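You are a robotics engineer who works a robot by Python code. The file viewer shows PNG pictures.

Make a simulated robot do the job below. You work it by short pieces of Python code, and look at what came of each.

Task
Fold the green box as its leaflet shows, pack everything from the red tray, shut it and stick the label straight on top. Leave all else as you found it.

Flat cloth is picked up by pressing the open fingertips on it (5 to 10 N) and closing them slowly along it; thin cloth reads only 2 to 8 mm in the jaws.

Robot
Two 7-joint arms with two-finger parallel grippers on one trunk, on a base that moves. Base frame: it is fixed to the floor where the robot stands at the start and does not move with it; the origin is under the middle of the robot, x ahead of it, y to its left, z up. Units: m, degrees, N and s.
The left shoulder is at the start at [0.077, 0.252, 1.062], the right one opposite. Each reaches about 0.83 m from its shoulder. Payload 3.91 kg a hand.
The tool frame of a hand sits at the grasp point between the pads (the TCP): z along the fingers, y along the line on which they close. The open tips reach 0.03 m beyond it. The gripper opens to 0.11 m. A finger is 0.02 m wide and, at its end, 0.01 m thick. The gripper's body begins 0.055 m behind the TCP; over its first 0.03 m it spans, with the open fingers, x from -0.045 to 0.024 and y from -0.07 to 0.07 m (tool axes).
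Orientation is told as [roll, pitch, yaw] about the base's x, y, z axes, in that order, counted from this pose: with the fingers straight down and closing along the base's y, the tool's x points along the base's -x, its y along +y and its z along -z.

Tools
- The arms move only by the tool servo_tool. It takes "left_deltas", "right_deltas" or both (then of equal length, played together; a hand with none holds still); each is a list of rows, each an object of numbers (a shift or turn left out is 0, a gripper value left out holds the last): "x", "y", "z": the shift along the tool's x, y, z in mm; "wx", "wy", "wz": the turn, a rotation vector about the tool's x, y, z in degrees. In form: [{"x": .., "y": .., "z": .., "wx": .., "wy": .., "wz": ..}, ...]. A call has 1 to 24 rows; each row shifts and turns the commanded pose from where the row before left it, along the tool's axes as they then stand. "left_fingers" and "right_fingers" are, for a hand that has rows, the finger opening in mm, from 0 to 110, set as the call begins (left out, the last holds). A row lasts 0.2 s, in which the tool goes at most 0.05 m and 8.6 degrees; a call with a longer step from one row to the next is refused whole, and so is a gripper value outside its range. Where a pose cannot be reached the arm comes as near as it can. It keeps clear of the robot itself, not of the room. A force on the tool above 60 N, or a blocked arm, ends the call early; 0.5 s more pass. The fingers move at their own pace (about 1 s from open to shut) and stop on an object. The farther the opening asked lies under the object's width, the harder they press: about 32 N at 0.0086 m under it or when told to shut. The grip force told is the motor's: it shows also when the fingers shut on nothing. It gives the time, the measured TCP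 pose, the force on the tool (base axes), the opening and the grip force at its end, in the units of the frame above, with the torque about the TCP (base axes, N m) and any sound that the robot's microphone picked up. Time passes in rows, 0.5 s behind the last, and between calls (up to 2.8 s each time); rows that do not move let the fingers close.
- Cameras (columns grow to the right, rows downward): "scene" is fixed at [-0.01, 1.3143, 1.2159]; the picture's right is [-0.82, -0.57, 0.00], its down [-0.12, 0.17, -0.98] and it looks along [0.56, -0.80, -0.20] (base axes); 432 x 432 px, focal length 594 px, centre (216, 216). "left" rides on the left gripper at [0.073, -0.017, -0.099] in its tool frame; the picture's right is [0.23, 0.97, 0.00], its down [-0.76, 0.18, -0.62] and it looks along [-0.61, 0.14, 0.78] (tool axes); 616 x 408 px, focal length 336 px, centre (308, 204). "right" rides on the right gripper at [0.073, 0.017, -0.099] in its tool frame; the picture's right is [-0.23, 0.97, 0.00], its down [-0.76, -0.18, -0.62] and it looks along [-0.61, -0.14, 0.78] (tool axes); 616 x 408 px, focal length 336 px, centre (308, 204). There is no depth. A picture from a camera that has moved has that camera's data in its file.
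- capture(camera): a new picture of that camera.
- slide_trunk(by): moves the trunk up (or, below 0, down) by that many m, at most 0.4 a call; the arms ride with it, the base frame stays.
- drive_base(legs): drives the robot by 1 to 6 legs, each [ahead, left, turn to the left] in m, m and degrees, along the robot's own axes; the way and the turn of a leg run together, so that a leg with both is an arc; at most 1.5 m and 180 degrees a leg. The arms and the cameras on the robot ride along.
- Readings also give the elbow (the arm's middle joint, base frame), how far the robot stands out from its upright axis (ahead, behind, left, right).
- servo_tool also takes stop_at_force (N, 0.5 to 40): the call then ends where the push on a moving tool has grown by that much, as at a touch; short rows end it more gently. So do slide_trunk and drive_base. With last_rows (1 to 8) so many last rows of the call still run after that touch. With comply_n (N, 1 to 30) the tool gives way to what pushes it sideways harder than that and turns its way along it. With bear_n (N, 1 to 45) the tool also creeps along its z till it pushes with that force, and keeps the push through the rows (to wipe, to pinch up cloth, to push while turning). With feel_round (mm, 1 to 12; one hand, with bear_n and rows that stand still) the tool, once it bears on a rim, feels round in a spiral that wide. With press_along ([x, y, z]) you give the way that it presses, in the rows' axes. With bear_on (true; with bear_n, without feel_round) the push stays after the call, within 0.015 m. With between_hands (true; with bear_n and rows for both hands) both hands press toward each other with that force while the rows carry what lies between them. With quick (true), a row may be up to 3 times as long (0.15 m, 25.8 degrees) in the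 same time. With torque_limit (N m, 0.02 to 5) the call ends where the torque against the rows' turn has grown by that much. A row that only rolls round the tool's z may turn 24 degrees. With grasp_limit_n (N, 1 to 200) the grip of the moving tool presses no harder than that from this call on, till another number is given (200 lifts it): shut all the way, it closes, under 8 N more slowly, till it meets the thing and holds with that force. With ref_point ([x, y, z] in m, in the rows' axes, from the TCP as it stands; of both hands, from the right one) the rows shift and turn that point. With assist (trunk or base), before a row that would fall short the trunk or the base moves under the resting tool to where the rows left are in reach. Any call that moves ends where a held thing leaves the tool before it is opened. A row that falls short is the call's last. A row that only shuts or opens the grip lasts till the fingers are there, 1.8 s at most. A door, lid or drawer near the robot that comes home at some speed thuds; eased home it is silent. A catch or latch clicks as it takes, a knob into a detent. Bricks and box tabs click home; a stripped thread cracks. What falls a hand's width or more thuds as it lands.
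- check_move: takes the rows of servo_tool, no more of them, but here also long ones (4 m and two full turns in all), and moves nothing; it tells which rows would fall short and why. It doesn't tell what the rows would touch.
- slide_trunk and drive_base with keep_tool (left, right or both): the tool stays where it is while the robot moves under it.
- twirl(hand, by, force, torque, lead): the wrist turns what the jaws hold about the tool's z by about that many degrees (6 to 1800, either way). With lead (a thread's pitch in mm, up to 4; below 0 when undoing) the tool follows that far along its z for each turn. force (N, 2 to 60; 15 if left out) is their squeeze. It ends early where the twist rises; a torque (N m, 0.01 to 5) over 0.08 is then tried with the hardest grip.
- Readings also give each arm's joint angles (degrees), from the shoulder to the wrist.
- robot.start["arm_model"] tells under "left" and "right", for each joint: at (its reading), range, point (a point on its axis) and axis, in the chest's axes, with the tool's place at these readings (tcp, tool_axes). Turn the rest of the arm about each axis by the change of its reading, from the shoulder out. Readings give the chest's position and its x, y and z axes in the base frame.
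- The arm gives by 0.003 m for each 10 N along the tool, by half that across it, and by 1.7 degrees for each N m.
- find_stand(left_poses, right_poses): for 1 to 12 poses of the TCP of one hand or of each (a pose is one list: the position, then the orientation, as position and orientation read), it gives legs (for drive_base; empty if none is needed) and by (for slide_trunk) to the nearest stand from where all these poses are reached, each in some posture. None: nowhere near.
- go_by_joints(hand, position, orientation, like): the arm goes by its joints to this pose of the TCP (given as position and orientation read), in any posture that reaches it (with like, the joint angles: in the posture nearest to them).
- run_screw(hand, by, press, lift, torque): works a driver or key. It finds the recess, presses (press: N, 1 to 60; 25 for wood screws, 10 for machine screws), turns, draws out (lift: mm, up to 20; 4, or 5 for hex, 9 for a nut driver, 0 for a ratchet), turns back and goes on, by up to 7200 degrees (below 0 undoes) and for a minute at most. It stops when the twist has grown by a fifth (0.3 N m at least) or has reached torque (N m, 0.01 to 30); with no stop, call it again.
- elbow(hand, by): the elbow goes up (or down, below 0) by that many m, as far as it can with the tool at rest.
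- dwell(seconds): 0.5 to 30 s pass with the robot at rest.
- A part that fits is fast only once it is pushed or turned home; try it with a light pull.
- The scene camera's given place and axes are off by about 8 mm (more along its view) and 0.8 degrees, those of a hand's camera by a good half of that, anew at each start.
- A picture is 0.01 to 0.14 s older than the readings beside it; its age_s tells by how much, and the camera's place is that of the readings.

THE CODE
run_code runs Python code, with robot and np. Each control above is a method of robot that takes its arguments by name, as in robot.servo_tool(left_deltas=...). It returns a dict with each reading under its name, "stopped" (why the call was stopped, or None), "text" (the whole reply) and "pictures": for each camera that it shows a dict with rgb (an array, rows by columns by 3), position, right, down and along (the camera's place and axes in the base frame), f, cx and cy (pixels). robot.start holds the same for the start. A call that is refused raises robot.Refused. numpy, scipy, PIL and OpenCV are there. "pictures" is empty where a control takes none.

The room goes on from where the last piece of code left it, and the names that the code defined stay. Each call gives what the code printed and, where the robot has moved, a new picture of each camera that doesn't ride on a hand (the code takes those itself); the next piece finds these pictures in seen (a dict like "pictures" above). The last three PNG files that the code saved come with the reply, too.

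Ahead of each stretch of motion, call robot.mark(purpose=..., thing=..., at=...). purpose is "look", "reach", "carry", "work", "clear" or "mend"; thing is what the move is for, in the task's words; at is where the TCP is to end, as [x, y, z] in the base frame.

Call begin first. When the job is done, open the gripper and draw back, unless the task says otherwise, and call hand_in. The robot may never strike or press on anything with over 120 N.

Request:
begin()

```text
The code runs in /workdir/runs/start0.
time: 0.0
left_position: [0.4974, 0.2575, 1.0504]
left_orientation: [-0.1, 0.1, 0.1]
left_contact_force: [-0.5, -0.3, -0.8]
left_ft_torque: [0.01, 0.03, -0.01]
left_opening: 0.1098
left_finger_force: 0.1
left_joint angles: [129.4, 46.2, -68.5, 100.3, -79.5, 115.2, -122.6]
left_elbow: [0.3245, 0.4741, 1.1022]
right_position: [0.3312, -0.1548, 1.0351]
right_orientation: [0.0, 0.0, 0.0]
right_contact_force: [-0.6, 0.1, 0.1]
right_ft_torque: [-0.01, 0.0, 0.02]
right_opening: 0.1101
right_finger_force: 0.0
right_joint angles: [122.9, 35.9, -55.1, 131.8, -64.3, 115.2, -78.1]
right_elbow: [0.3608, -0.4282, 1.0807]
trunk travel left (down, up): [-0.325, 0.189]
robot x, y, heading: [0.0009, 0.0023, 0.1]
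stands out: [0.549, 0.311, 0.549, 0.503]
chest position: [0.0595, 0.0007, 1.072]
chest axes: [[0.8457, 0.0, -0.5337], [0.0, 1.0, 0.0], [0.5337, 0.0, 0.8457]]
at 0 s; pictures: scene
```

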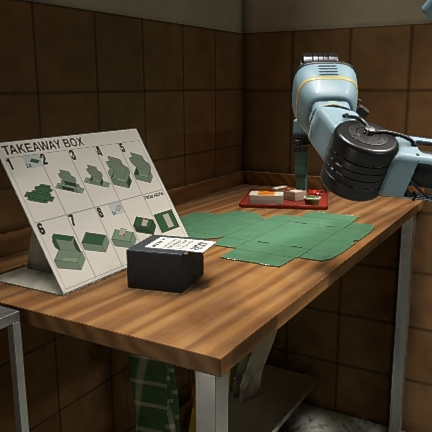

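```python
from PIL import Image
import json
def save(p,name,scale=1):
    im=Image.fromarray(p['rgb'].astype(np.uint8))
    if scale!=1: im=im.resize((int(im.width*scale),int(im.height*scale)),Image.LANCZOS)
    im.save(name)
print(robot.start.keys())
P={}
for c in ['scene','left','right']:
    r=robot.capture(camera=c)
    P[c]=r['pictures'][c]
    print(c,{k:v for k,v in P[c].items() if k!='rgb'})
save(P['scene'],'s.png',3);save(P['left'],'l.png',2);save(P['right'],'r.png',2)
print(robot.start['arm_model'])
print([m for m in dir(robot) if not m.startswith('_')])
```

```text
dict_keys(['stopped', 'text', 'time', 'left_position', 'left_orientation', 'left_contact_force', 'left_ft_torque', 'left_opening', 'left_finger_force', 'left_joint angles', 'left_elbow', 'right_position', 'right_orientation', 'right_contact_force', 'right_ft_torque', 'right_opening', 'right_finger_force', 'right_joint angles', 'right_elbow', 'trunk travel left (down, up)', 'robot x, y, heading', 'stands out', 'chest position', 'chest axes', 'pictures', 'arm_model'])
scene {'position': array([-0.01  ,  1.3143,  1.2159]), 'right': array([-0.8212, -0.5707,  0.    ]), 'down': array([-0.1168,  0.168 , -0.9788]), 'along': array([ 0.5586, -0.8038, -0.2046]), 'f': 593.5, 'cx': 216.0, 'cy': 216.0, 'age_s': 0.045}
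left {'position': array([0.4236, 0.2392, 1.1496]), 'right': array([-2.277e-01,  9.738e-01,  2.000e-04]), 'down': array([0.7614, 0.1778, 0.6234]), 'along': array([ 0.607 ,  0.1421, -0.7819]), 'f': 335.8, 'cx': 308.0, 'cy': 204.0, 'age_s': 0.024}
right {'position': array([ 0.2587, -0.1375,  1.1333]), 'right': array([2.278e-01, 9.737e-01, 3.000e-04]), 'down': array([ 0.7614, -0.1783,  0.6232]), 'along': array([ 0.6068, -0.1418, -0.782 ]), 'f': 335.8, 'cx': 308.0, 'cy': 204.0, 'age_s': 0.032}
{'left': {'at': [129.41, 46.2, -68.47, 100.27, -79.51, 115.16, -122.58], 'range': [[-66.0, 170.0], [-23.0, 147.0], [-147.0, 147.0], [2.0, 144.0], [-164.0, 164.0], [-115.0, 115.0], [-172.0, 172.0]], 'point': [[0.02, 0.182, 0.0], [0.02, 0.252, 0.0], [0.0734, 0.3241, 0.0439], [0.2065, 0.4729, 0.1675], [0.2421, 0.4158, 0.2453], [0.2809, 0.2566, 0.3748], [0.3103, 0.2566, 0.3283]], 'axis': [[0.0, -1.0, 0.0], [-0.6349, 0.0, 0.7726], [-0.5348, -0.7218, -0.4394], [0.7952, -0.254, -0.5506], [-0.1858, 0.7623, -0.62], [0.7123, 0.5392, 0.4494], [-0.5336, 0.0001, 0.8457]], 'slides': [False, False, False, False, False, False, False], 'tcp': [0.3823, 0.2566, 0.2141], 'tool_axes': [[-0.8457, -0.0008, -0.5336], [-0.0006, 1.0, -0.0005], [0.5336, -0.0001, -0.8457]]}, 'right': {'at': [122.91, 35.87, -55.06, 131.79, -64.34, 115.16, -78.08], 'range': [[-66.0, 170.0], [-23.0, 147.0], [-147.0, 147.0], [2.0, 144.0], [-164.0, 164.0], [-115.0, 115.0], [-172.0, 172.0]], 'point': [[0.02, -0.182, 0.0], [0.02, -0.252, 0.0], [0.0879, -0.3105, 0.044], [0.2492, -0.4271, 0.1688], [0.2284, -0.3398, 0.219], [0.148, -0.1548, 0.2732], [0.1774, -0.1548, 0.2267]], 'axis': [[0.0, -1.0, 0.0], [0.5433, 0.0, -0.8396], [0.6803, -0.5859, 0.4402], [-0.7271, -0.4642, 0.5059], [-0.3848, 0.8857, 0.2596], [-0.8274, -0.2063, -0.5224], [0.534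, -0.0002, -0.8455]], 'slides': [False, False, False, False, False, False, False], 'tcp': [0.2495, -0.1548, 0.1126], 'tool_axes': [[-0.8455, 0.0003, -0.534], [0.0003, 1.0, 0.0], [0.534, -0.0002, -0.8455]]}}
['Refused', 'start']
at 0 s; pictures: s.png, l.png, r.png
```

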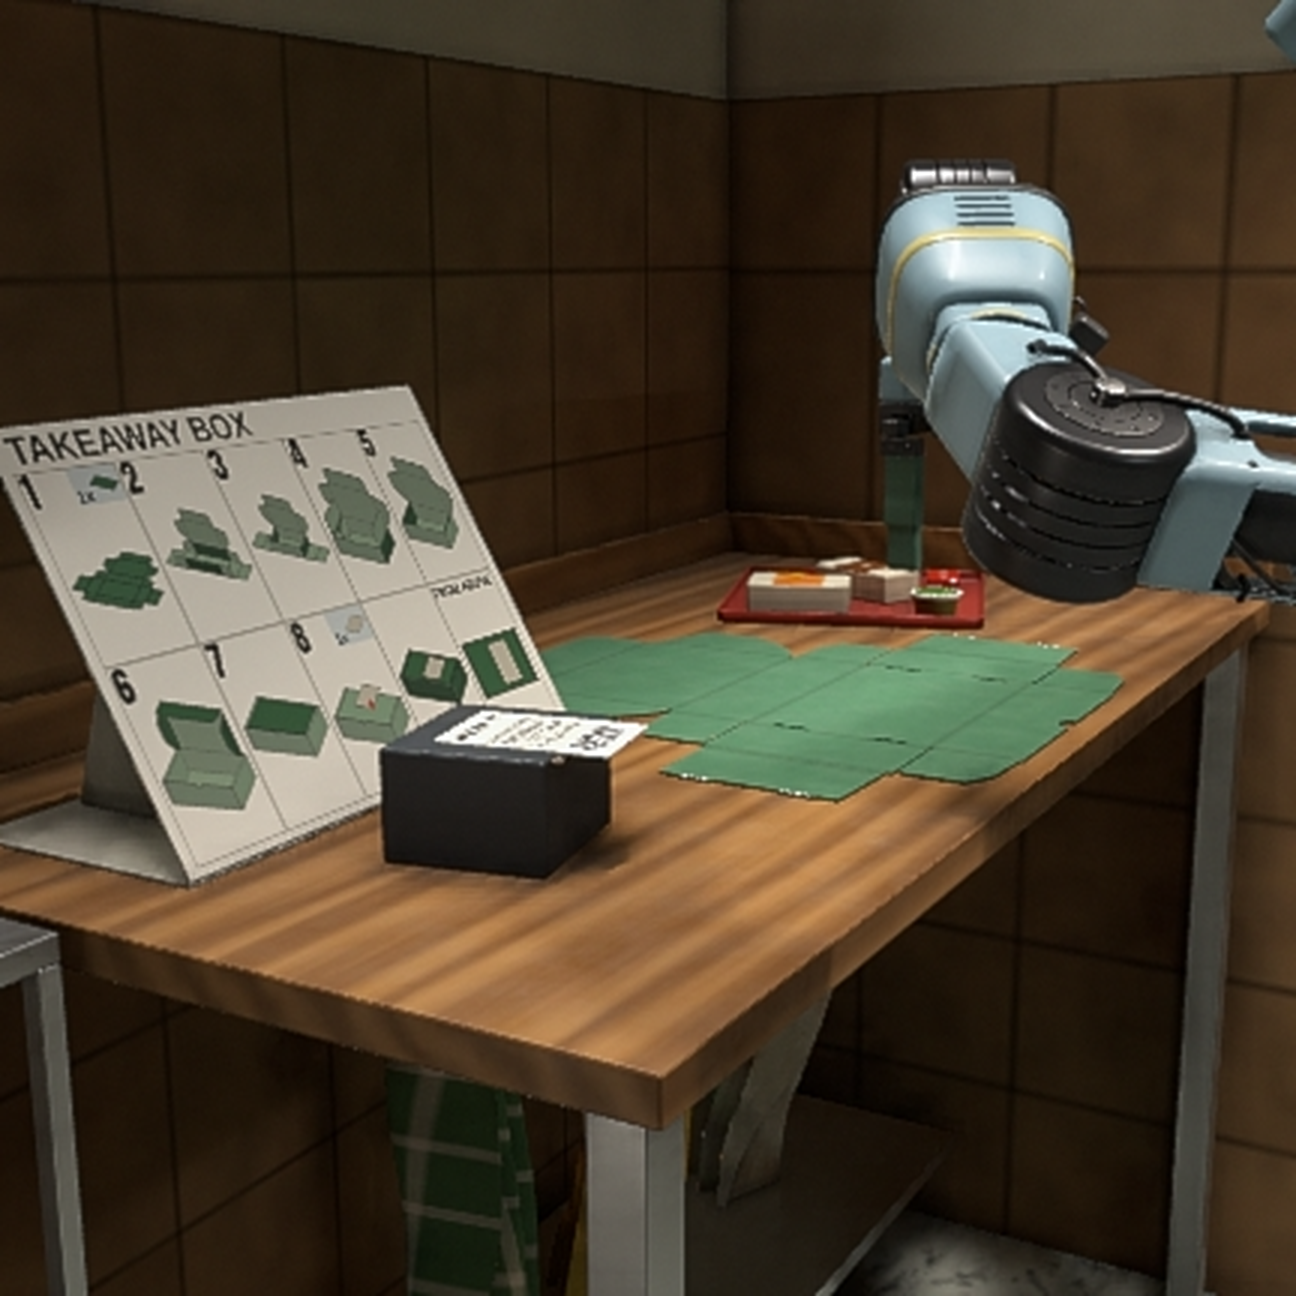

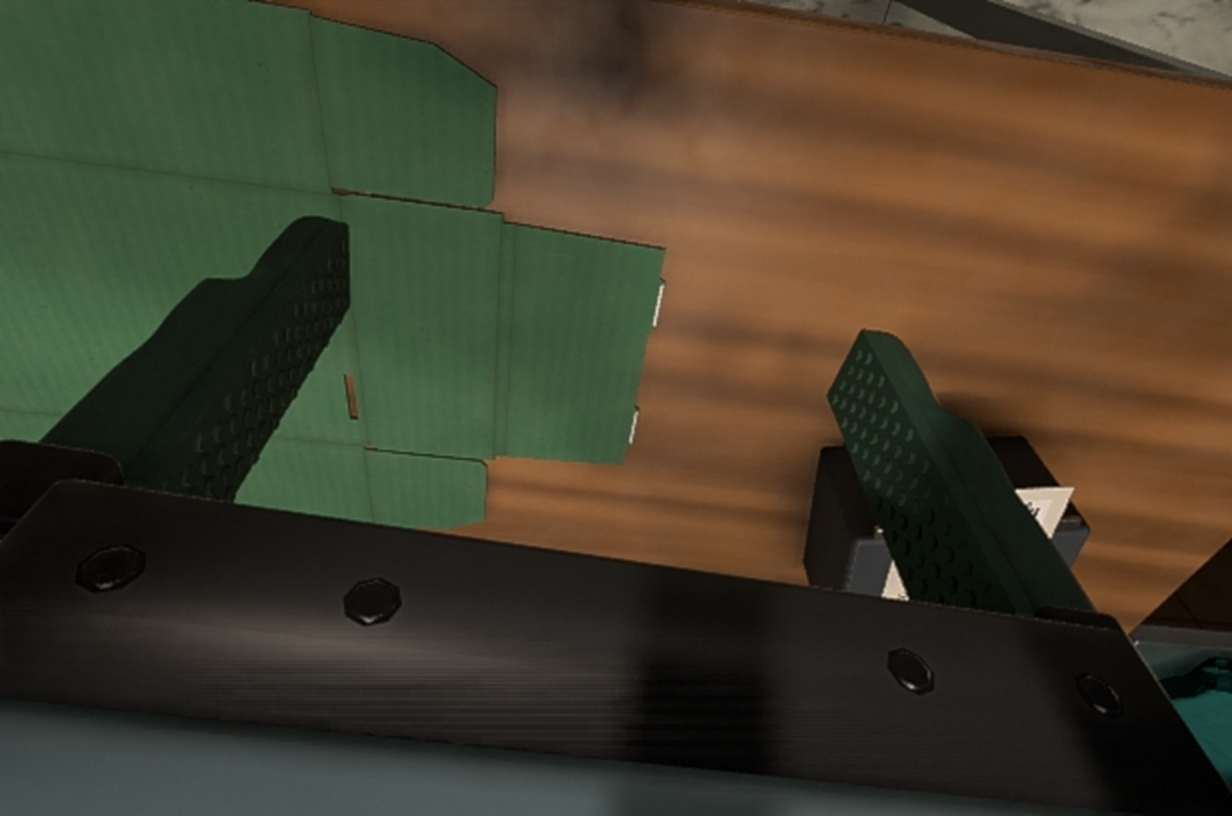

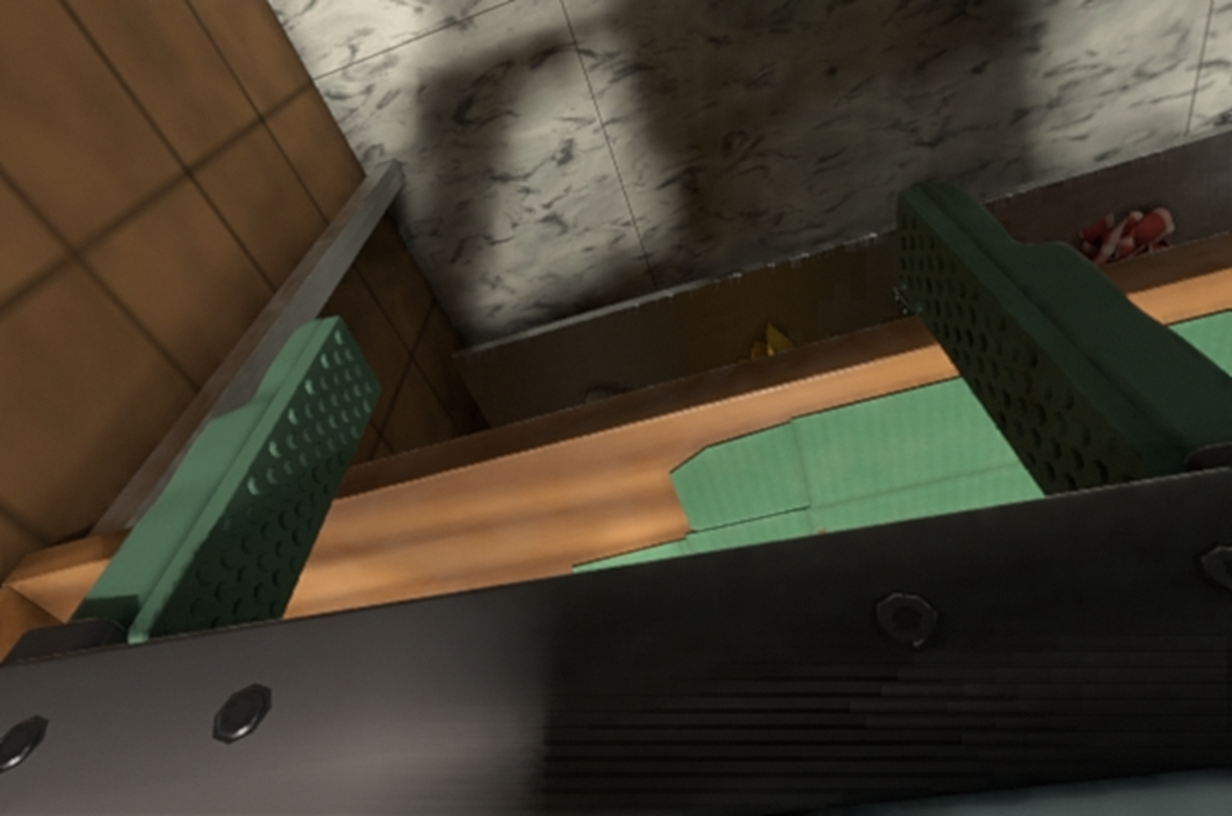

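```python
import cv2
ims=[robot.capture(camera='scene')['pictures']['scene']['rgb'].astype(float) for i in range(8)]
print([np.abs(ims[i]-ims[0]).mean() for i in range(8)])
S0=np.mean(ims,0)
def crop(img,x0,y0,x1,y1,s,name,gain=1):
    a=np.clip(img[y0:y1,x0:x1]*gain,0,255).astype(np.uint8)
    Image.fromarray(a).resize((int((x1-x0)*s),int((y1-y0)*s)),Image.BICUBIC).save(name)
crop(S0,0,120,200,300,7,'a.png',1.4)
crop(S0,170,170,400,280,6,'b.png',1.2)
```

```text
[np.float64(0.0), np.float64(0.7971036236854138), np.float64(0.7990683584819387), np.float64(0.7992898376771833), np.float64(0.7990076303155007), np.float64(0.7995059585048011), np.float64(0.7966749542752629), np.float64(0.7992844793095565)]
at 0 s; pictures: a.png, b.png
```

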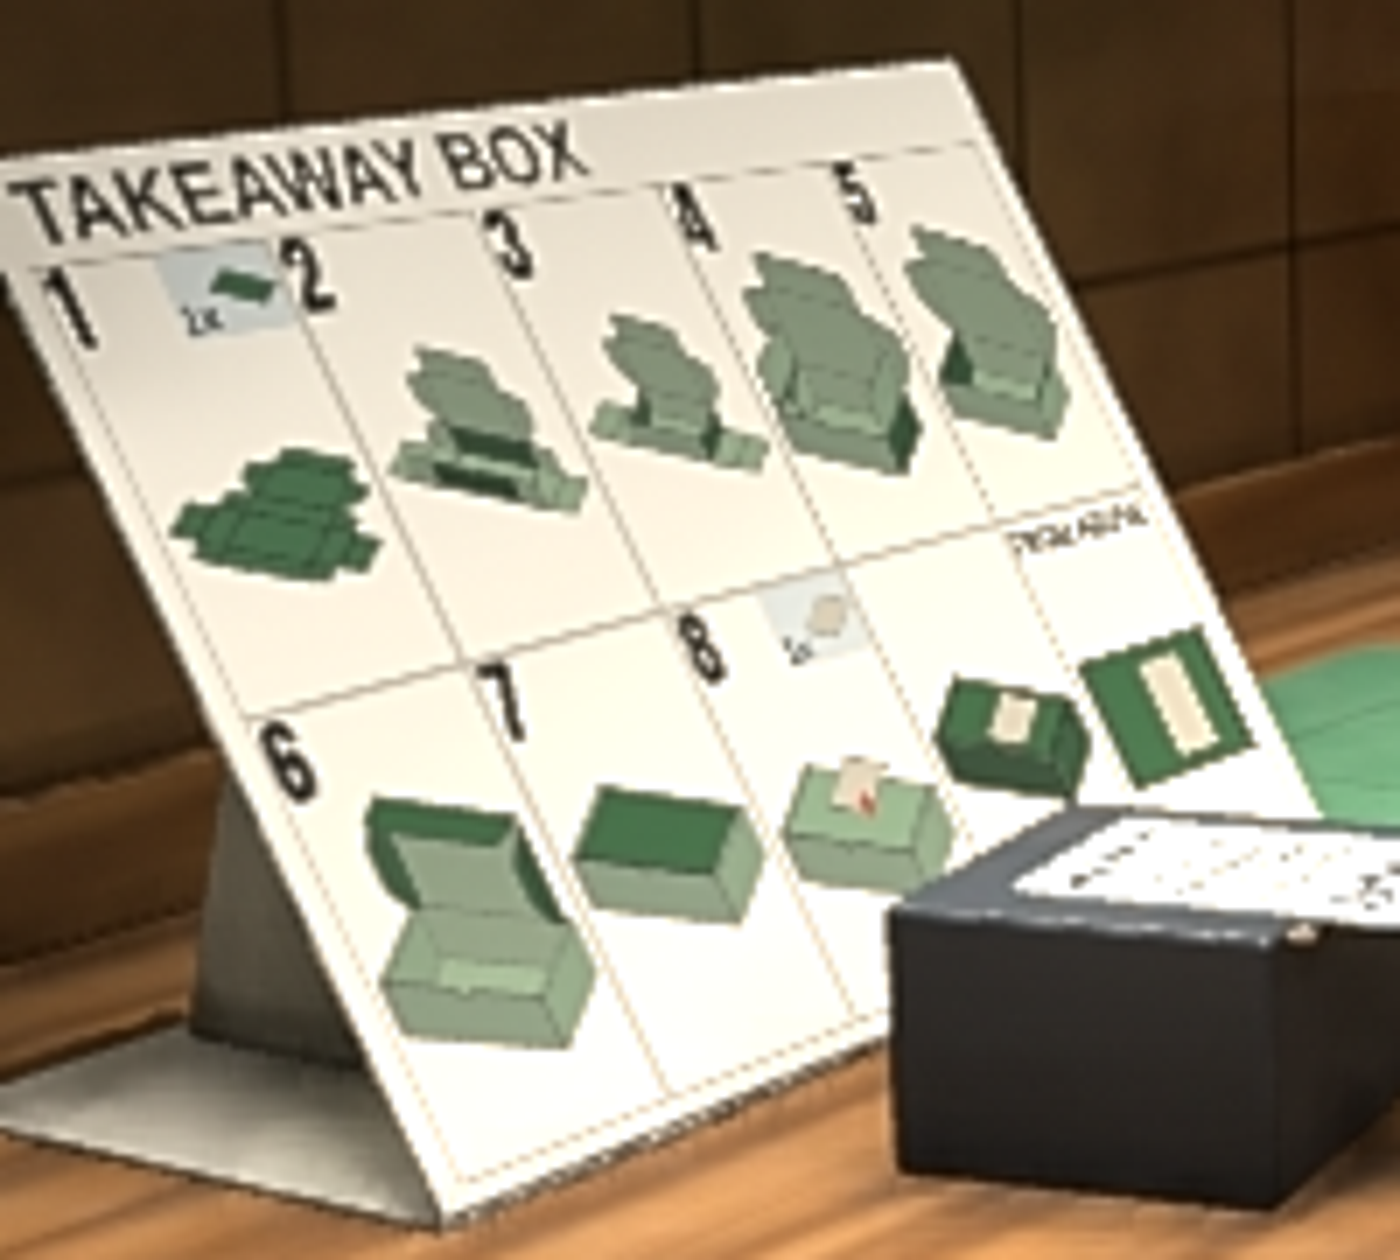

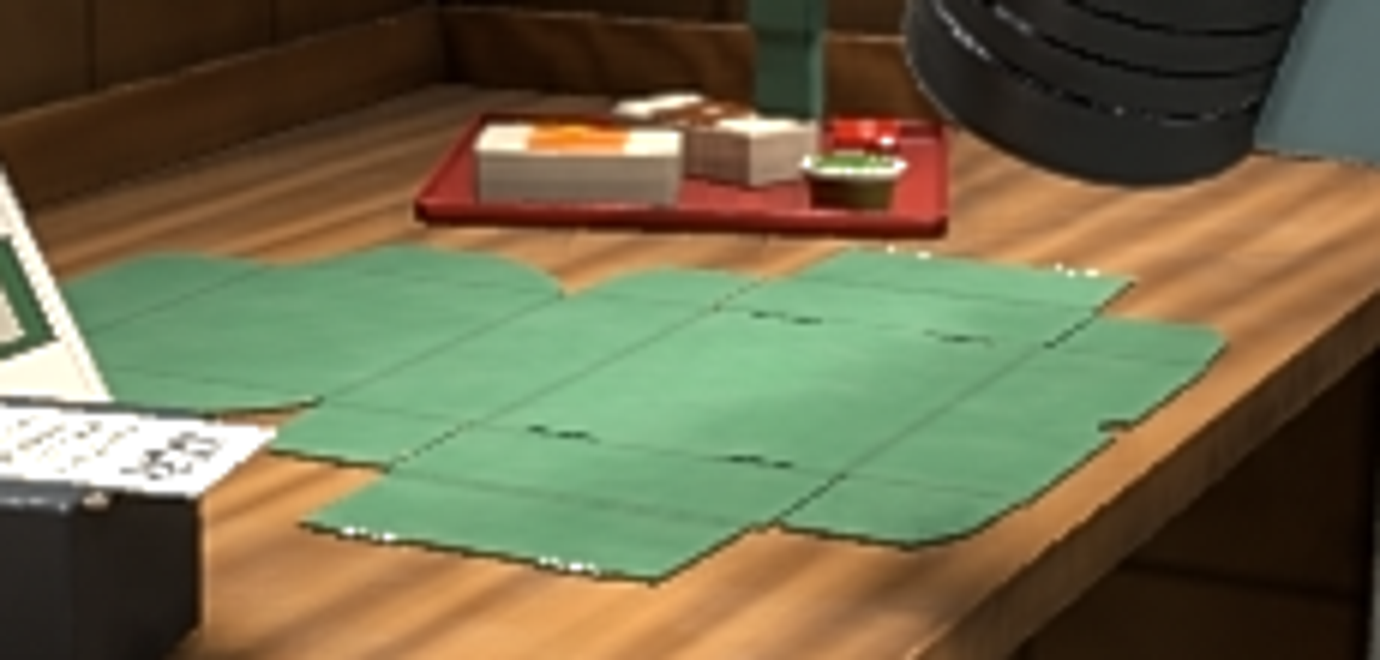

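```python
def ray(p,u,v):
    d=p['along']+p['right']*(u-p['cx'])/p['f']+p['down']*(v-p['cy'])/p['f']
    return np.array(p['position']),d/np.linalg.norm(d)
def tri(obs):
    A=np.zeros((3,3));b=np.zeros(3)
    for p,u,v in obs:
        o,d=ray(p,u,v);M=np.eye(3)-np.outer(d,d);A+=M;b+=M@o
    X=np.linalg.solve(A,b)
    res=[np.linalg.norm(np.cross(X-ray(p,u,v)[0],ray(p,u,v)[1])) for p,u,v in obs]
    return X,np.round(res,4)
def onz(p,u,v,z):
    o,d=ray(p,u,v);return o+d*(z-o[2])/d[2]
def proj(p,X):
    X=np.asarray(X,float)-p['position'];z=X@p['along']
    return np.stack([p['cx']+p['f']*(X@p['right'])/z,p['cy']+p['f']*(X@p['down'])/z],-1)
np.set_printoptions(precision=4,suppress=True,linewidth=150)
sc=lambda u,v:(P['scene'],170+u/6,170+v/6)
L=lambda u,v:(P['left'],u/2,v/2)
R_=lambda u,v:(P['right'],u/2,v/2)
print(tri([sc(655,582),L(665,248)]))
print(tri([sc(300,524),L(624,464)]))
print(tri([sc(848,472),L(336,194)]))
print(tri([sc(470,424),L(367,448)]))
print(tri([sc(1047,346),R_(807,508)]))
print(tri([sc(1135,280),R_(572,568)]))
# leaflet rectification
src=np.float32([[-9/7+0,120+165/7],[950/7,120+57/7],[1400/7-4,120+ 960/7],[440/7,120+1228/7]])
```

```text
(array([0.5463, 0.2905, 0.8685]), array([0.0009, 0.0009]))
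(array([0.681 , 0.3042, 0.8693]), array([0.0007, 0.0007]))
(array([0.547 , 0.1491, 0.877 ]), array([0.0042, 0.0042]))
(array([0.6975, 0.1622, 0.874 ]), array([0.001, 0.001]))
(array([ 0.5642, -0.0953,  0.8711]), array([0.0046, 0.0046]))
(array([ 0.5824, -0.2402,  0.8732]), array([0.004, 0.004]))
at 0 s; pictures: none, as the robot has not moved
```

```python
def ortho(p,z,x0,x1,y0,y1,res=0.001,img=None,grid=0.05):
    # up = +x, left = +y
    xs=np.arange(x1,x0,-res);ys=np.arange(y1,y0,-res)
    X,Y=np.meshgrid(xs,ys,indexing='ij')
    W=np.stack([X,Y,np.full_like(X,z)],-1)
    uv=proj(p,W).astype(np.float32)
    beh=((W-p['position'])@p['along'])<=0.01
    im=(p['rgb'] if img is None else img).astype(np.float32)
    o=cv2.remap(im,uv[...,0]-0.5,uv[...,1]-0.5,cv2.INTER_CUBIC)
    o[beh]=0
    o=np.clip(o,0,255).astype(np.uint8).copy()
    if grid:
        for x in np.arange(np.ceil(x0/grid)*grid,x1,grid):
            r=int(round((x1-x)/res));cv2.line(o,(0,r),(12,r),(255,255,0),1);cv2.putText(o,'%.2f'%x,(14,r+4),0,0.4,(255,255,0),1)
            for y in np.arange(np.ceil(y0/grid)*grid,y1,grid):
                c=int(round((y1-y)/res));cv2.drawMarker(o,(c,r),(255,255,0),cv2.MARKER_CROSS,5,1)
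        for y in np.arange(np.ceil(y0/grid)*grid,y1,grid):
            c=int(round((y1-y)/res));cv2.putText(o,'%.2f'%y,(c-15,12),0,0.4,(255,255,0),1)
    return o
Image.fromarray(ortho(P['scene'],0.871,0.35,1.15,-0.6,0.8,img=S0)).save('a.png')
Image.fromarray(ortho(P['left'],0.871,0.4,0.9,-0.1,0.7,0.0006)).save('b.png')
# leaflet
src=np.float32([[18/7,120+270/7],[978/7,120+142/7],[1290/7,120+830/7],[462/7,120+1187/7]])
H=cv2.getPerspectiveTransform(src,np.float32([[50,100],[1550,100],[1550,1000],[50,1000]]))
o=cv2.warpPerspective(np.clip(S0*1.3,0,255).astype(np.float32),H,(1600,1050),flags=cv2.INTER_CUBIC)
Image.fromarray(np.clip(o,0,255).astype(np.uint8)).save('c.png')
```

```text
at 0 s; pictures: a.png, b.png, c.png
```

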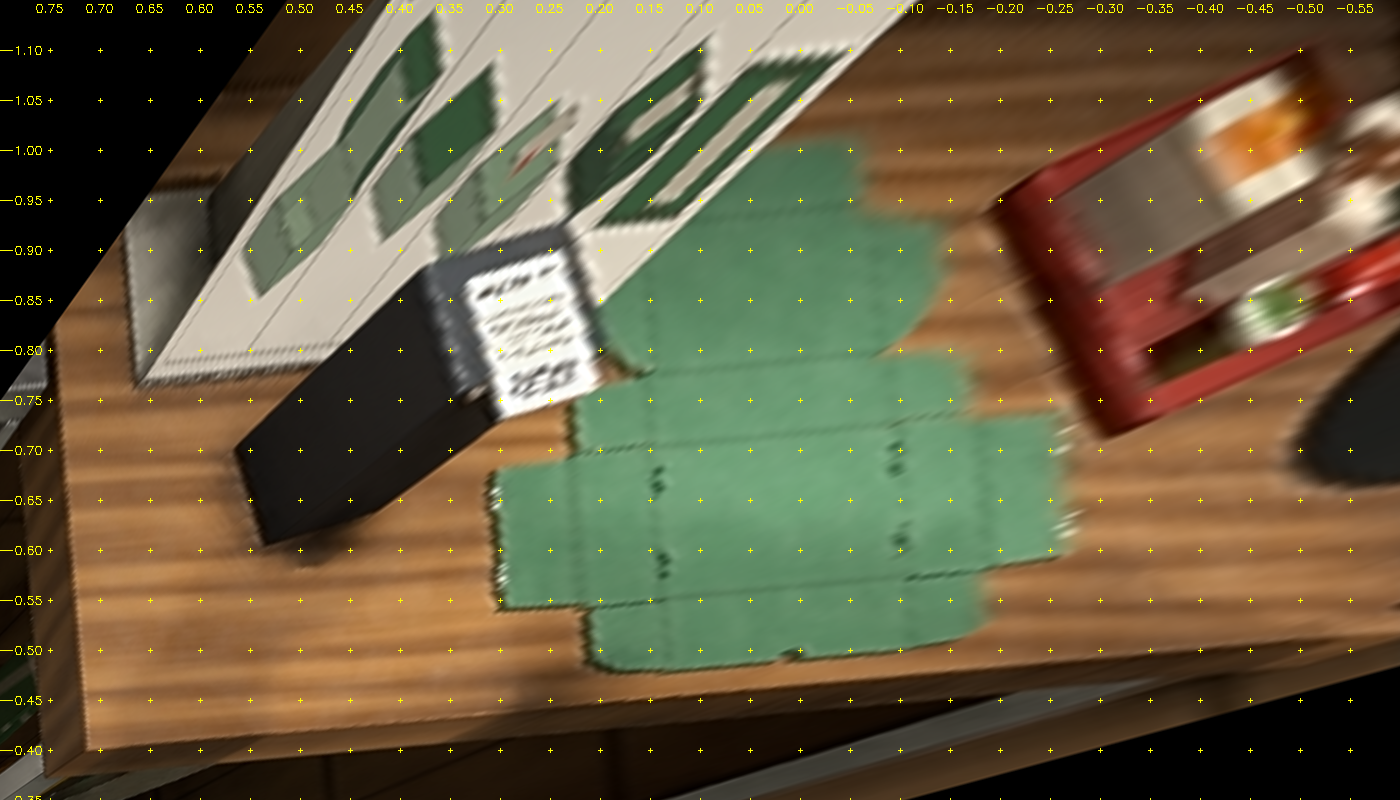

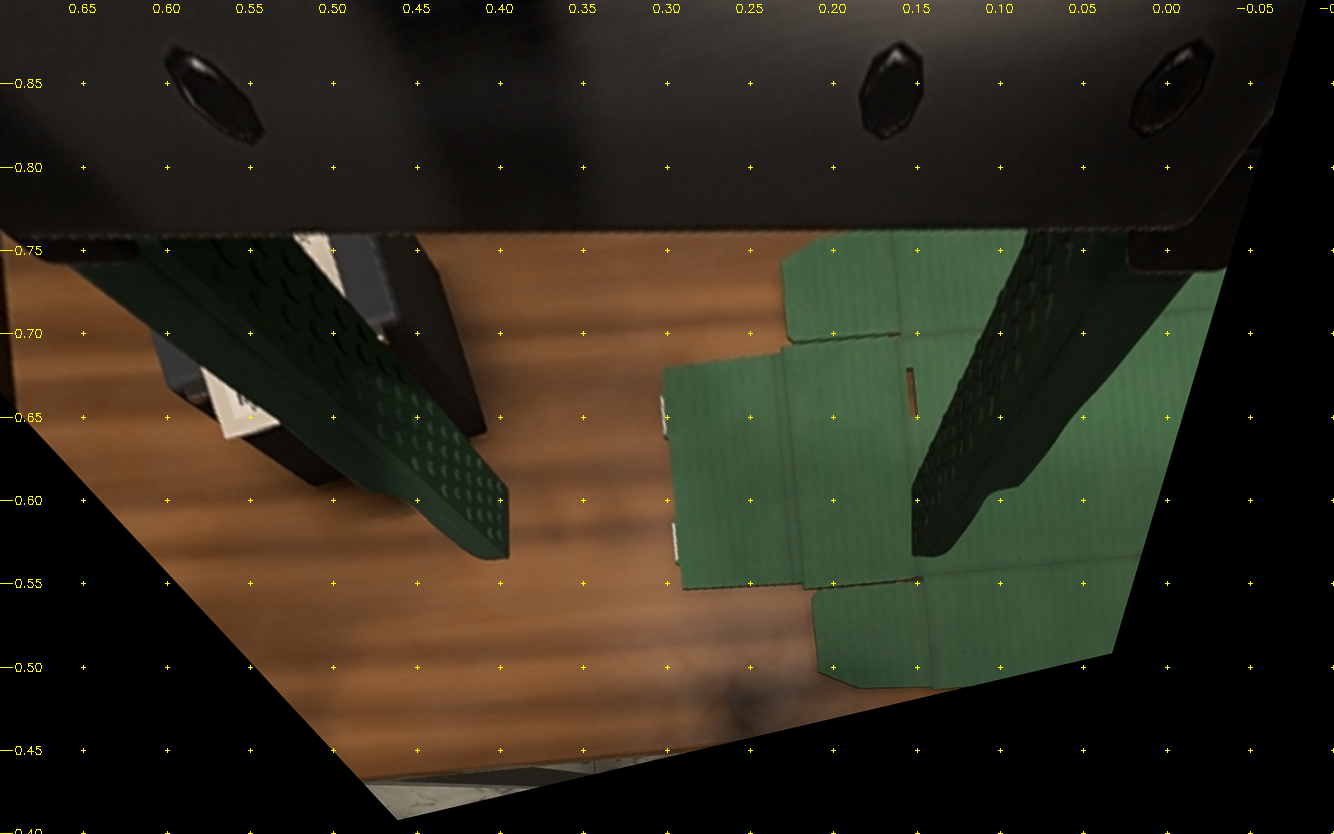

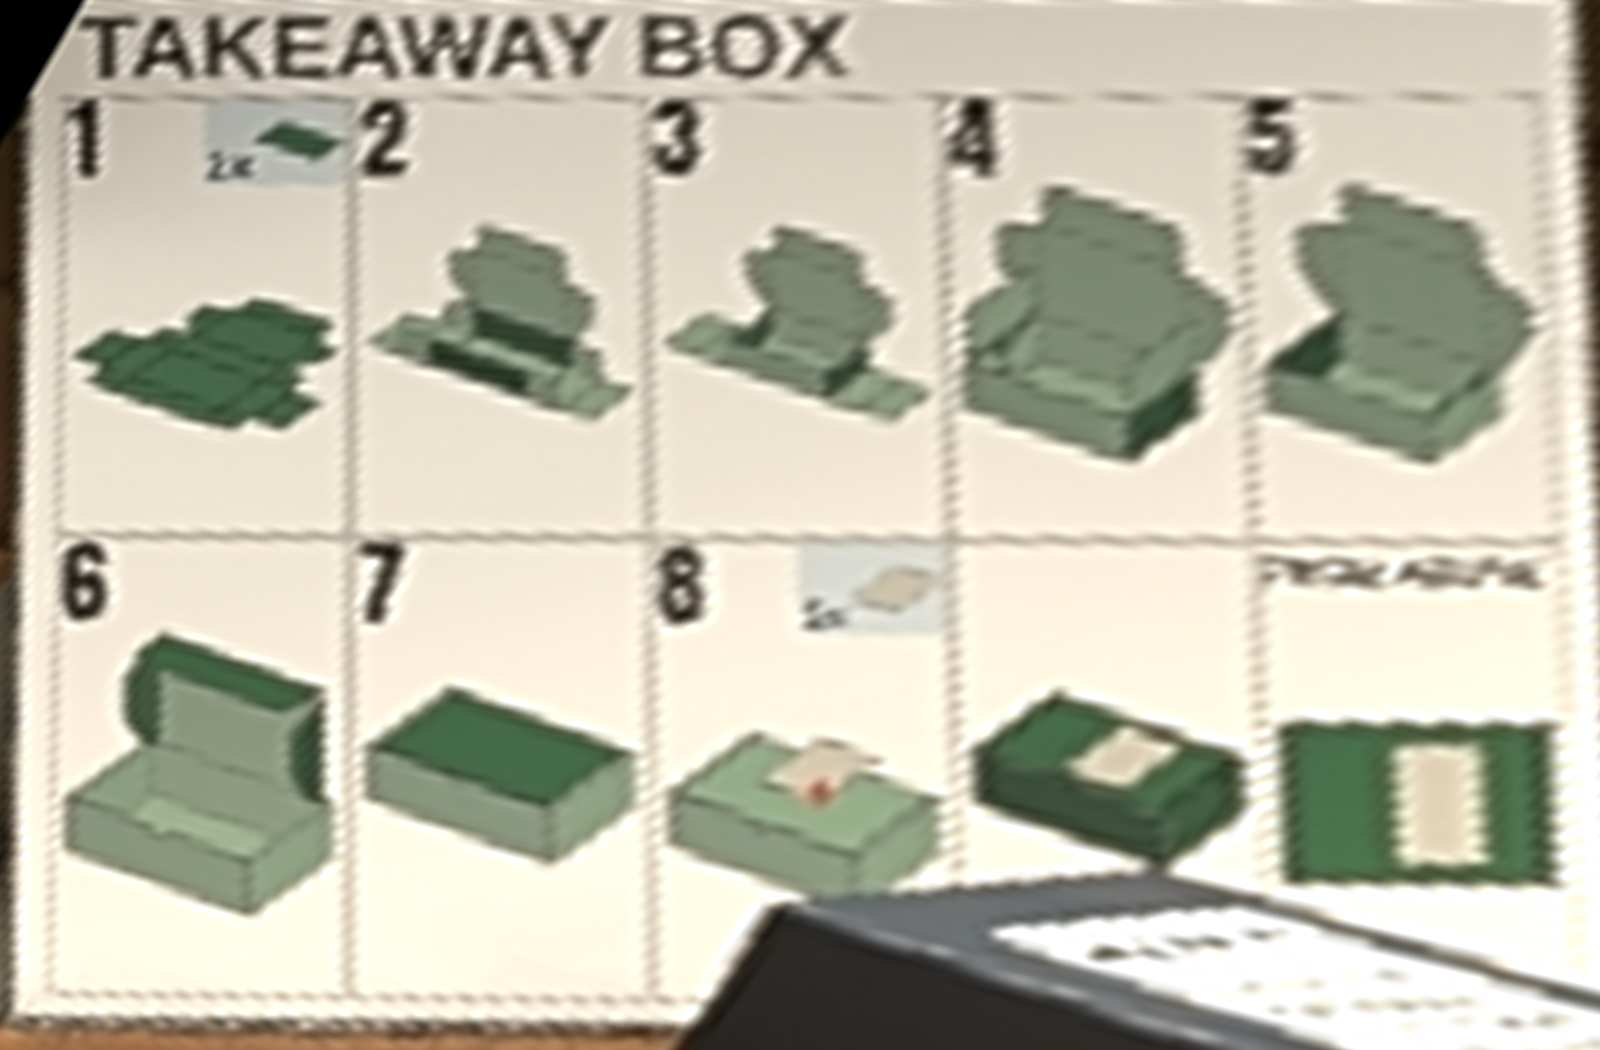

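```python
from scipy.spatial.transform import Rotation as Rot
R0=np.diag([-1.,1,-1])
def Rof(rpy): return Rot.from_euler('xyz',rpy,degrees=True).as_matrix()@R0
def rpyof(R): return Rot.from_matrix(R@R0.T).as_euler('xyz',degrees=True)
for lp,rp in [([[0.63,0.08,0.9,0,0,5]],[[0.5,-0.05,0.9,0,0,5]]),
              ([[0.63,0.08,0.9,0,0,5],[0.75,0.24,0.9,0,0,5],[0.62,0.32,0.9,0,0,5]],[[0.63,0.0,0.9,0,0,5],[0.77,-0.17,0.9,0,0,5]]),
              ([[0.63,0.08,0.9,0,0,5]],[[0.85,-0.33,0.9,0,0,5],[0.95,-0.33,0.9,0,-20,5]]),
              ([[0.98,0.08,0.9,0,0,5]],[[0.63,0.0,0.9,0,0,5]])]:
    r=robot.find_stand(left_poses=lp,right_poses=rp);print(r['text'])
print(robot.start['text'])
crop(P['left']['rgb'].astype(float),140,0,350,270,5,'a.png',1.6)
crop(P['right']['rgb'].astype(float),270,160,520,300,6,'b.png',1.0)
crop(S0,230,175,340,215,13,'c.png',1.2)
```

```text
legs: [[0.075, 0.0, 0.0]]
by: 0.0
legs: [[0.225, 0.0, 0.0]]
by: 0.0
legs: [[0.3, 0.0, 0.0]]
by: 0.0
legs: [[0.375, 0.0, 0.0], [0.0, 0.0, -15.0]]
by: 0.1
time: 0.0
left_position: [0.4974, 0.2575, 1.0504]
left_orientation: [-0.1, 0.1, 0.1]
left_contact_force: [-0.5, -0.3, -0.8]
left_ft_torque: [0.01, 0.03, -0.01]
left_opening: 0.1098
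left_finger_force: 0.1
left_joint angles: [129.4, 46.2, -68.5, 100.3, -79.5, 115.2, -122.6]
left_elbow: [0.3245, 0.4741, 1.1022]
right_position: [0.3312, -0.1548, 1.0351]
right_orientation: [0.0, 0.0, 0.0]
right_contact_force: [-0.6, 0.1, 0.1]
right_ft_torque: [-0.01, 0.0, 0.02]
right_opening: 0.1101
right_finger_force: 0.0
right_joint angles: [122.9, 35.9, -55.1, 131.8, -64.3, 115.2, -78.1]
right_elbow: [0.3608, -0.4282, 1.0807]
trunk travel left (down, up): [-0.325, 0.189]
robot x, y, heading: [0.0009, 0.0023, 0.1]
stands out: [0.549, 0.311, 0.549, 0.503]
chest position: [0.0595, 0.0007, 1.072]
chest axes: [[0.8457, 0.0, -0.5337], [0.0, 1.0, 0.0], [0.5337, 0.0, 0.8457]]
at 0 s; pictures: scene, a.png, b.png, c.png
```

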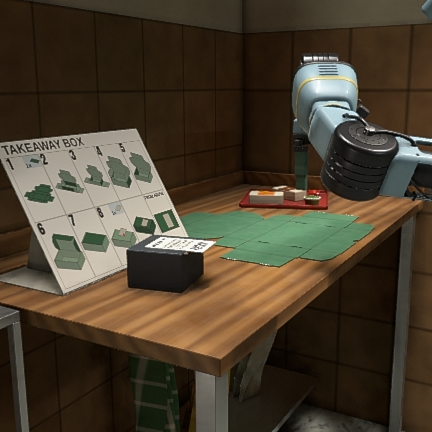

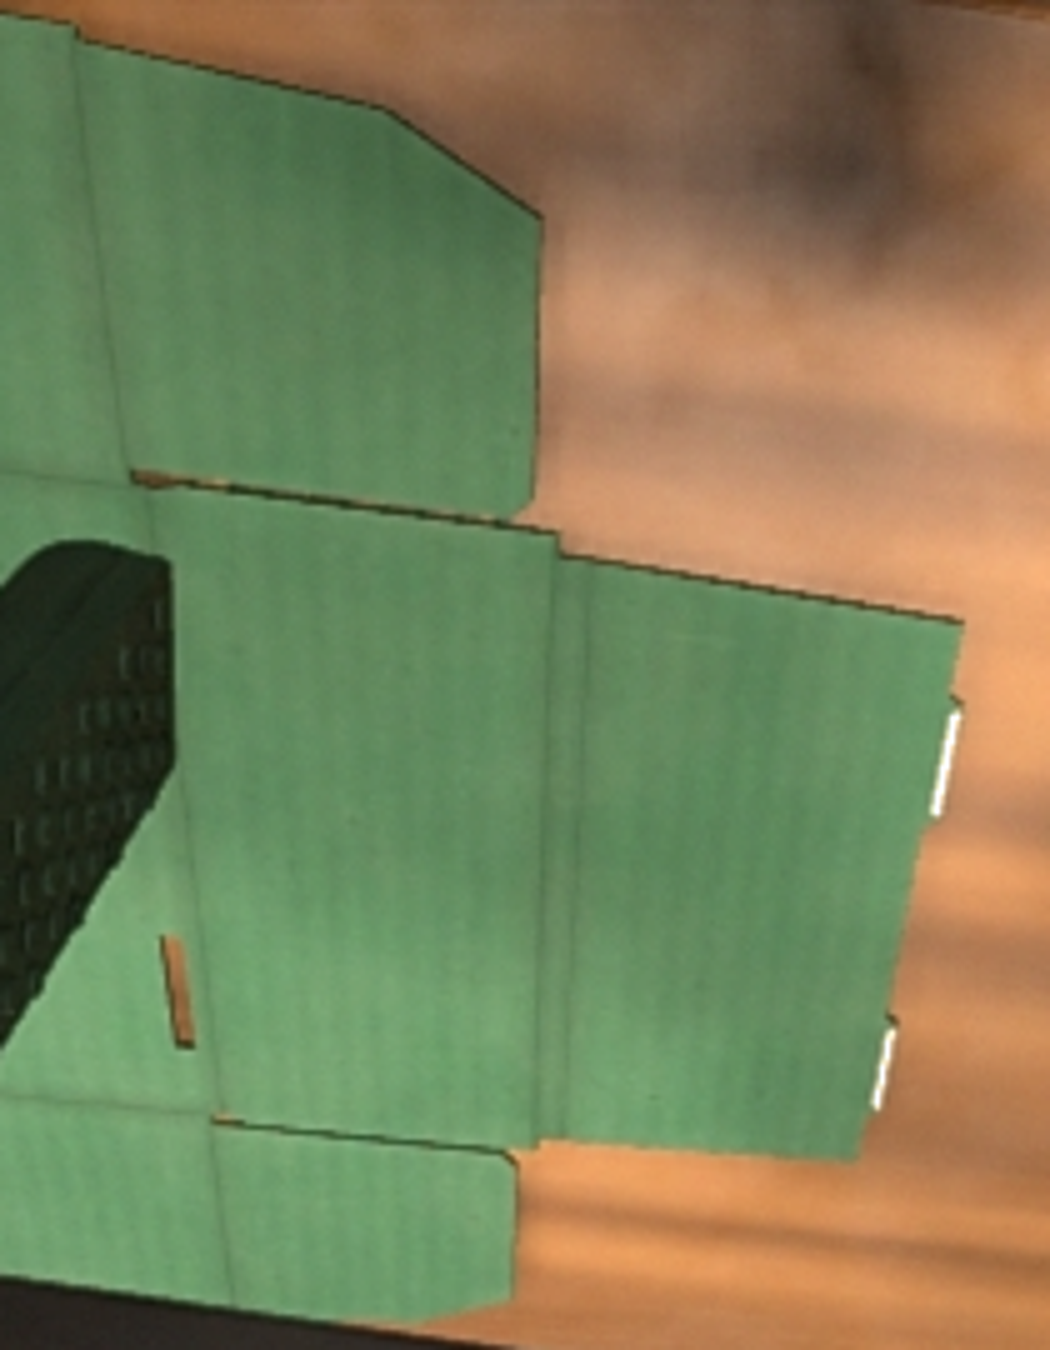

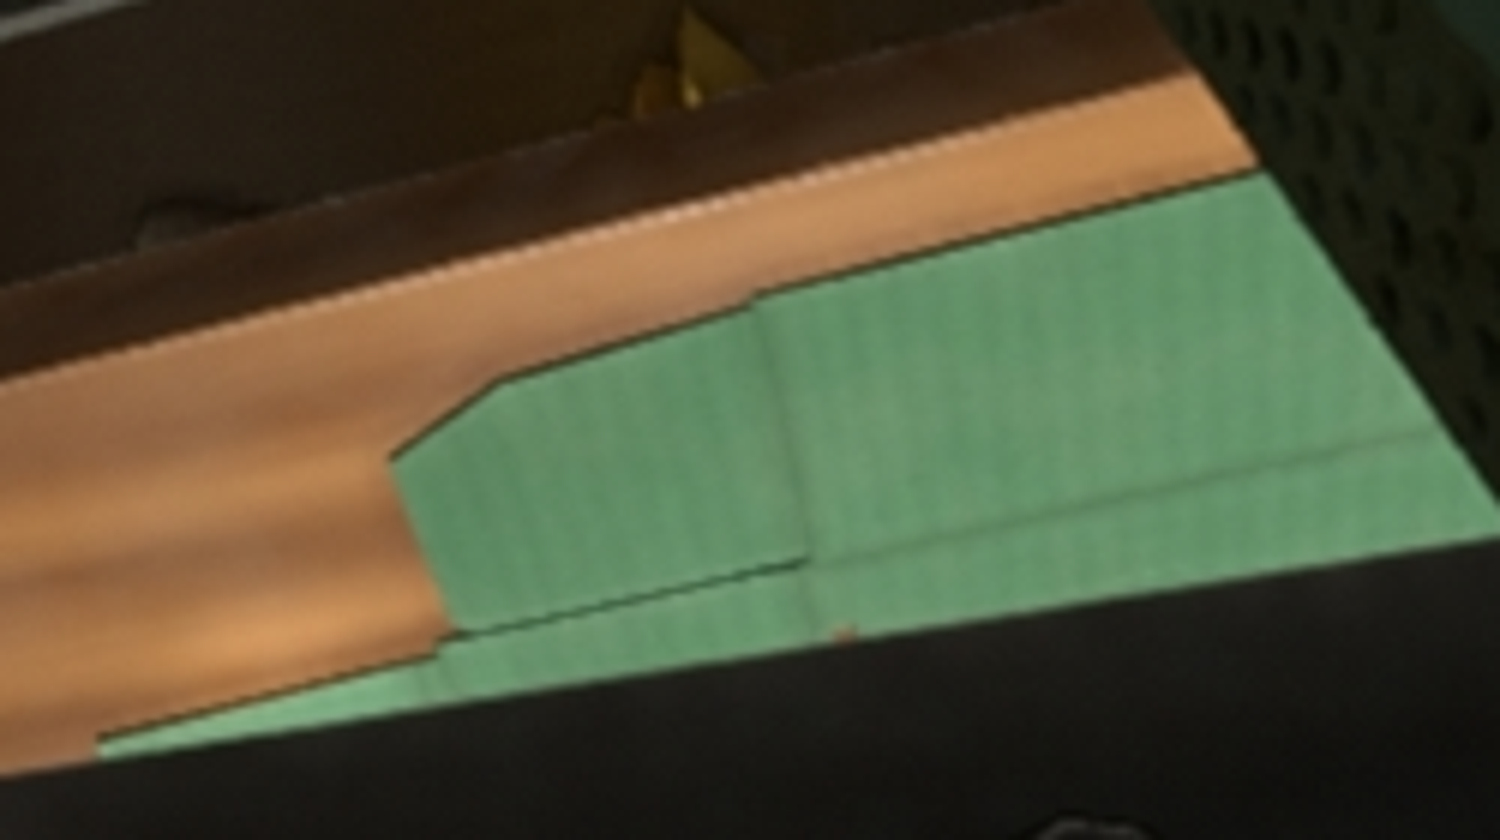

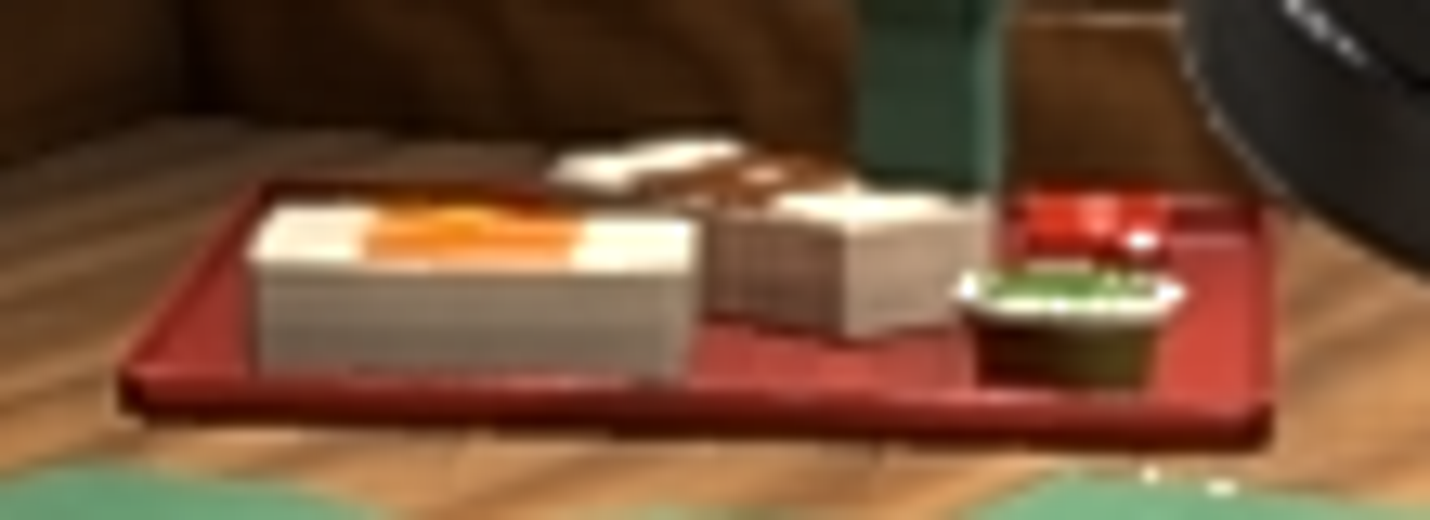

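```python
s3=lambda u,v:(P['scene'],u/3,v/3)
print('shelf corner',tri([s3(955,1138),R_(455,355)]))
print('table corners',onz(*s3(663,1075),0.87),onz(*s3(1272,603),0.87),onz(*s3(735,553),0.87),onz(*R_(15,590),0.87))
print('edge', onz(*R_(340,497),0.87),onz(*R_(935,345),0.87),onz(*L(1232,85),0.87),onz(*L(650,0),0.87))
print('leg foot',onz(*R_(400,190),0.0),'wall',onz(*R_(270,5),0.0),onz(*R_(460,345),0.0))
for uv in [(455,355),(895,232),(1232,140)]: print(onz(*R_(*uv),0.2))
c13=lambda u,v:(P['scene'],230+u/13,175+v/13)
for n,uv,z in [('tray fl',(125,375),.885),('tray fr',(1270,410),.885),('tray bl',(265,180),.885),('tray br',(1265,200),.885),('pack bl',(258,380),.874),('pack br',(692,385),.874),('cup',(1065,395),.874),('nap',(848,340),.874),('red',(1095,265),.874)]:
    print(n,onz(*c13(*uv),z))
AM=robot.start['arm_model']
def fk(hand,q,chest):
    m=AM[hand];Rr=np.eye(3);t=np.zeros(3);pts=[]
    for i in range(7):
        a=np.array(m['axis'][i]);a/=np.linalg.norm(a);p=np.array(m['point'][i])
        pts.append(Rr@p+t)
        Ri=Rot.from_rotvec(a*np.radians(q[i]-m['at'][i])).as_matrix()
        t=Rr@(p-Ri@p)+t;Rr=Rr@Ri
    cp,ca=chest;C=np.array(ca).T
    return C@(Rr@np.array(m['tcp'])+t)+cp, C@Rr@np.array(m['tool_axes']).T, [C@p+cp for p in pts]
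ch=(np.array(robot.start['chest position']),robot.start['chest axes'])
for h in ['left','right']:
    p,Rm,pts=fk(h,robot.start[h+'_joint angles'],ch);print(p,Rm,np.array(pts))
```

```text
shelf corner (array([ 0.8257, -0.5511,  0.1818]), array([0.0032, 0.0032]))
table corners [0.4023 0.7094 0.87  ] [ 0.5165 -0.6243  0.87  ] [ 1.1811 -0.594   0.87  ] [ 0.5202 -0.5931  0.87  ]
edge [ 0.4898 -0.3504  0.87  ] [ 0.4604 -0.0318  0.87  ] [0.4319 0.4847 0.87  ] [0.4556 0.2593 0.87  ]
leg foot [ 0.5884 -0.5947  0.    ] wall [ 0.2906 -0.6634  0.    ] [ 0.9092 -0.6111  0.    ]
[ 0.8112 -0.543   0.2   ]
[0.7543 0.168  0.2   ]
[0.7224 0.6074 0.2   ]
tray fl [ 0.9372 -0.1738  0.885 ]
tray fr [ 0.7007 -0.2857  0.885 ]
tray bl [ 1.0591 -0.4343  0.885 ]
tray br [ 0.8249 -0.5569  0.885 ]
pack bl [ 0.9391 -0.2359  0.874 ]
pack br [ 0.8507 -0.2895  0.874 ]
cup [ 0.7721 -0.3286  0.874 ]
nap [ 0.8478 -0.3641  0.874 ]
red [ 0.8452 -0.4976  0.874 ]
[0.4969 0.2573 1.0488] [[-1.      0.0001 -0.001 ]
 [ 0.      1.      0.001 ]
 [ 0.001   0.001  -1.    ]] [[0.0764 0.1827 1.0613]
 [0.0764 0.2527 1.0613]
 [0.145  0.3248 1.0699]
 [0.3235 0.4736 1.1034]
 [0.3952 0.4164 1.1501]
 [0.4971 0.2571 1.2388]
 [0.4971 0.2572 1.1838]]
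[ 0.3305 -0.1544  1.0338] [[-1.     -0.     -0.0006]
 [ 0.      1.     -0.0016]
 [ 0.0006 -0.0016 -1.    ]] [[ 0.0764 -0.1813  1.0613]
 [ 0.0764 -0.2513  1.0613]
 [ 0.1573 -0.3098  1.0623]
 [ 0.3603 -0.4265  1.0817]
 [ 0.3695 -0.3392  1.1352]
 [ 0.3306 -0.1541  1.2238]
 [ 0.3306 -0.1542  1.1688]]
at 0 s; pictures: none, as the robot has not moved
```

```python
LOG=[]
def show(r,keys=('position','orientation','contact_force','opening','finger_force')):
    global last
    last=r
    print('t',r.get('time'),'stopped',r['stopped'])
    for h in ['left','right']:
        print(' ',h,*[r.get(h+'_'+k) for k in keys],'q',r.get(h+'_joint angles'),'elb',r.get(h+'_elbow'))
    extra=[l for l in r['text'].split('\n') if not l.startswith(('left_','right_','time','chest','trunk','robot x','stands'))]
    if extra: print('  ',extra)
def cap(c,n=1):
    ps=[robot.capture(camera=c)['pictures'][c] for i in range(n)]
    p=dict(ps[-1]);p['rgb']=np.mean([q['rgb'].astype(float) for q in ps],0);p['cam']=c
    LOG.append(p);return p
robot.mark(purpose='reach',thing='green box',at=[0.70,0.26,1.15])
r=robot.slide_trunk(by=0.10);print(r['text'])
L1=cap('left',3);R1=cap('right',3)
r=robot.drive_base(legs=[[0.20,0.0,0.0]]);print(r['text']);last=r
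L2=cap('left',3);R2=cap('right',3)
def sv(p,name,s=2,gain=1.0,rot=True):
    a=np.clip(p['rgb']*gain,0,255).astype(np.uint8)
    if rot: a=a[::-1,::-1]
    Image.fromarray(a).resize((int(a.shape[1]*s),int(a.shape[0]*s)),Image.BICUBIC).save(name)
sv(L2,'l.png',2,1.3,False);sv(R2,'r.png',2,1,False);sv(L1,'l1.png',2,1.3,False)
```

```text
time: 1.8
left_position: [0.4981, 0.2559, 1.1489]
left_orientation: [-0.1, 0.2, 0.1]
left_contact_force: [-0.3, 0.1, 0.2]
left_ft_torque: [-0.03, 0.03, 0.01]
left_opening: 0.1098
left_finger_force: 0.1
left_joint angles: [120.4, 44.1, -68.6, 95.7, -82.1, 115.2, -125.7]
left_elbow: [0.3132, 0.4635, 1.2053]
right_position: [0.3317, -0.1548, 1.1341]
right_orientation: [-0.1, 0.1, 0.0]
right_contact_force: [0.4, -0.3, -0.2]
right_ft_torque: [-0.03, 0.04, 0.0]
right_opening: 0.1101
right_finger_force: 0.2
right_joint angles: [114.4, 36.5, -57.1, 128.6, -67.5, 115.1, -82.7]
right_elbow: [0.3377, -0.4292, 1.1859]
trunk travel left (down, up): [-0.425, 0.089]
robot x, y, heading: [0.0009, 0.0023, 0.1]
stands out: [0.55, 0.28, 0.541, 0.505]
chest position: [0.0392, 0.0006, 1.1724]
chest axes: [[0.9136, 0.0, -0.4065], [0.0, 1.0, 0.0], [0.4065, 0.0, 0.9136]]
time: 4.0
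left_position: [0.6993, 0.2542, 1.1494]
left_orientation: [0.0, -0.1, -0.1]
left_contact_force: [0.5, 0.2, -0.1]
left_ft_torque: [0.02, 0.03, 0.01]
left_opening: 0.1098
left_finger_force: 0.1
left_joint angles: [120.5, 44.0, -68.6, 95.6, -82.1, 115.2, -125.7]
left_elbow: [0.5183, 0.4619, 1.2079]
right_position: [0.5339, -0.1558, 1.1349]
right_orientation: [-0.1, -0.1, -0.2]
right_contact_force: [-0.1, -0.4, -0.5]
right_ft_torque: [-0.01, -0.02, 0.02]
right_opening: 0.1101
right_finger_force: 0.0
right_joint angles: [114.6, 36.4, -57.0, 128.7, -67.3, 115.1, -82.5]
right_elbow: [0.5388, -0.4328, 1.1849]
trunk travel left (down, up): [-0.426, 0.088]
robot x, y, heading: [0.1996, -0.0037, 0.1]
stands out: [0.549, 0.28, 0.54, 0.505]
chest position: [0.2406, 0.0004, 1.1726]
chest axes: [[0.9139, -0.0029, -0.4058], [0.0032, 1.0, 0.0], [0.4058, -0.0013, 0.9139]]
at 4 s; pictures: scene, l.png, r.png, l1.png
```

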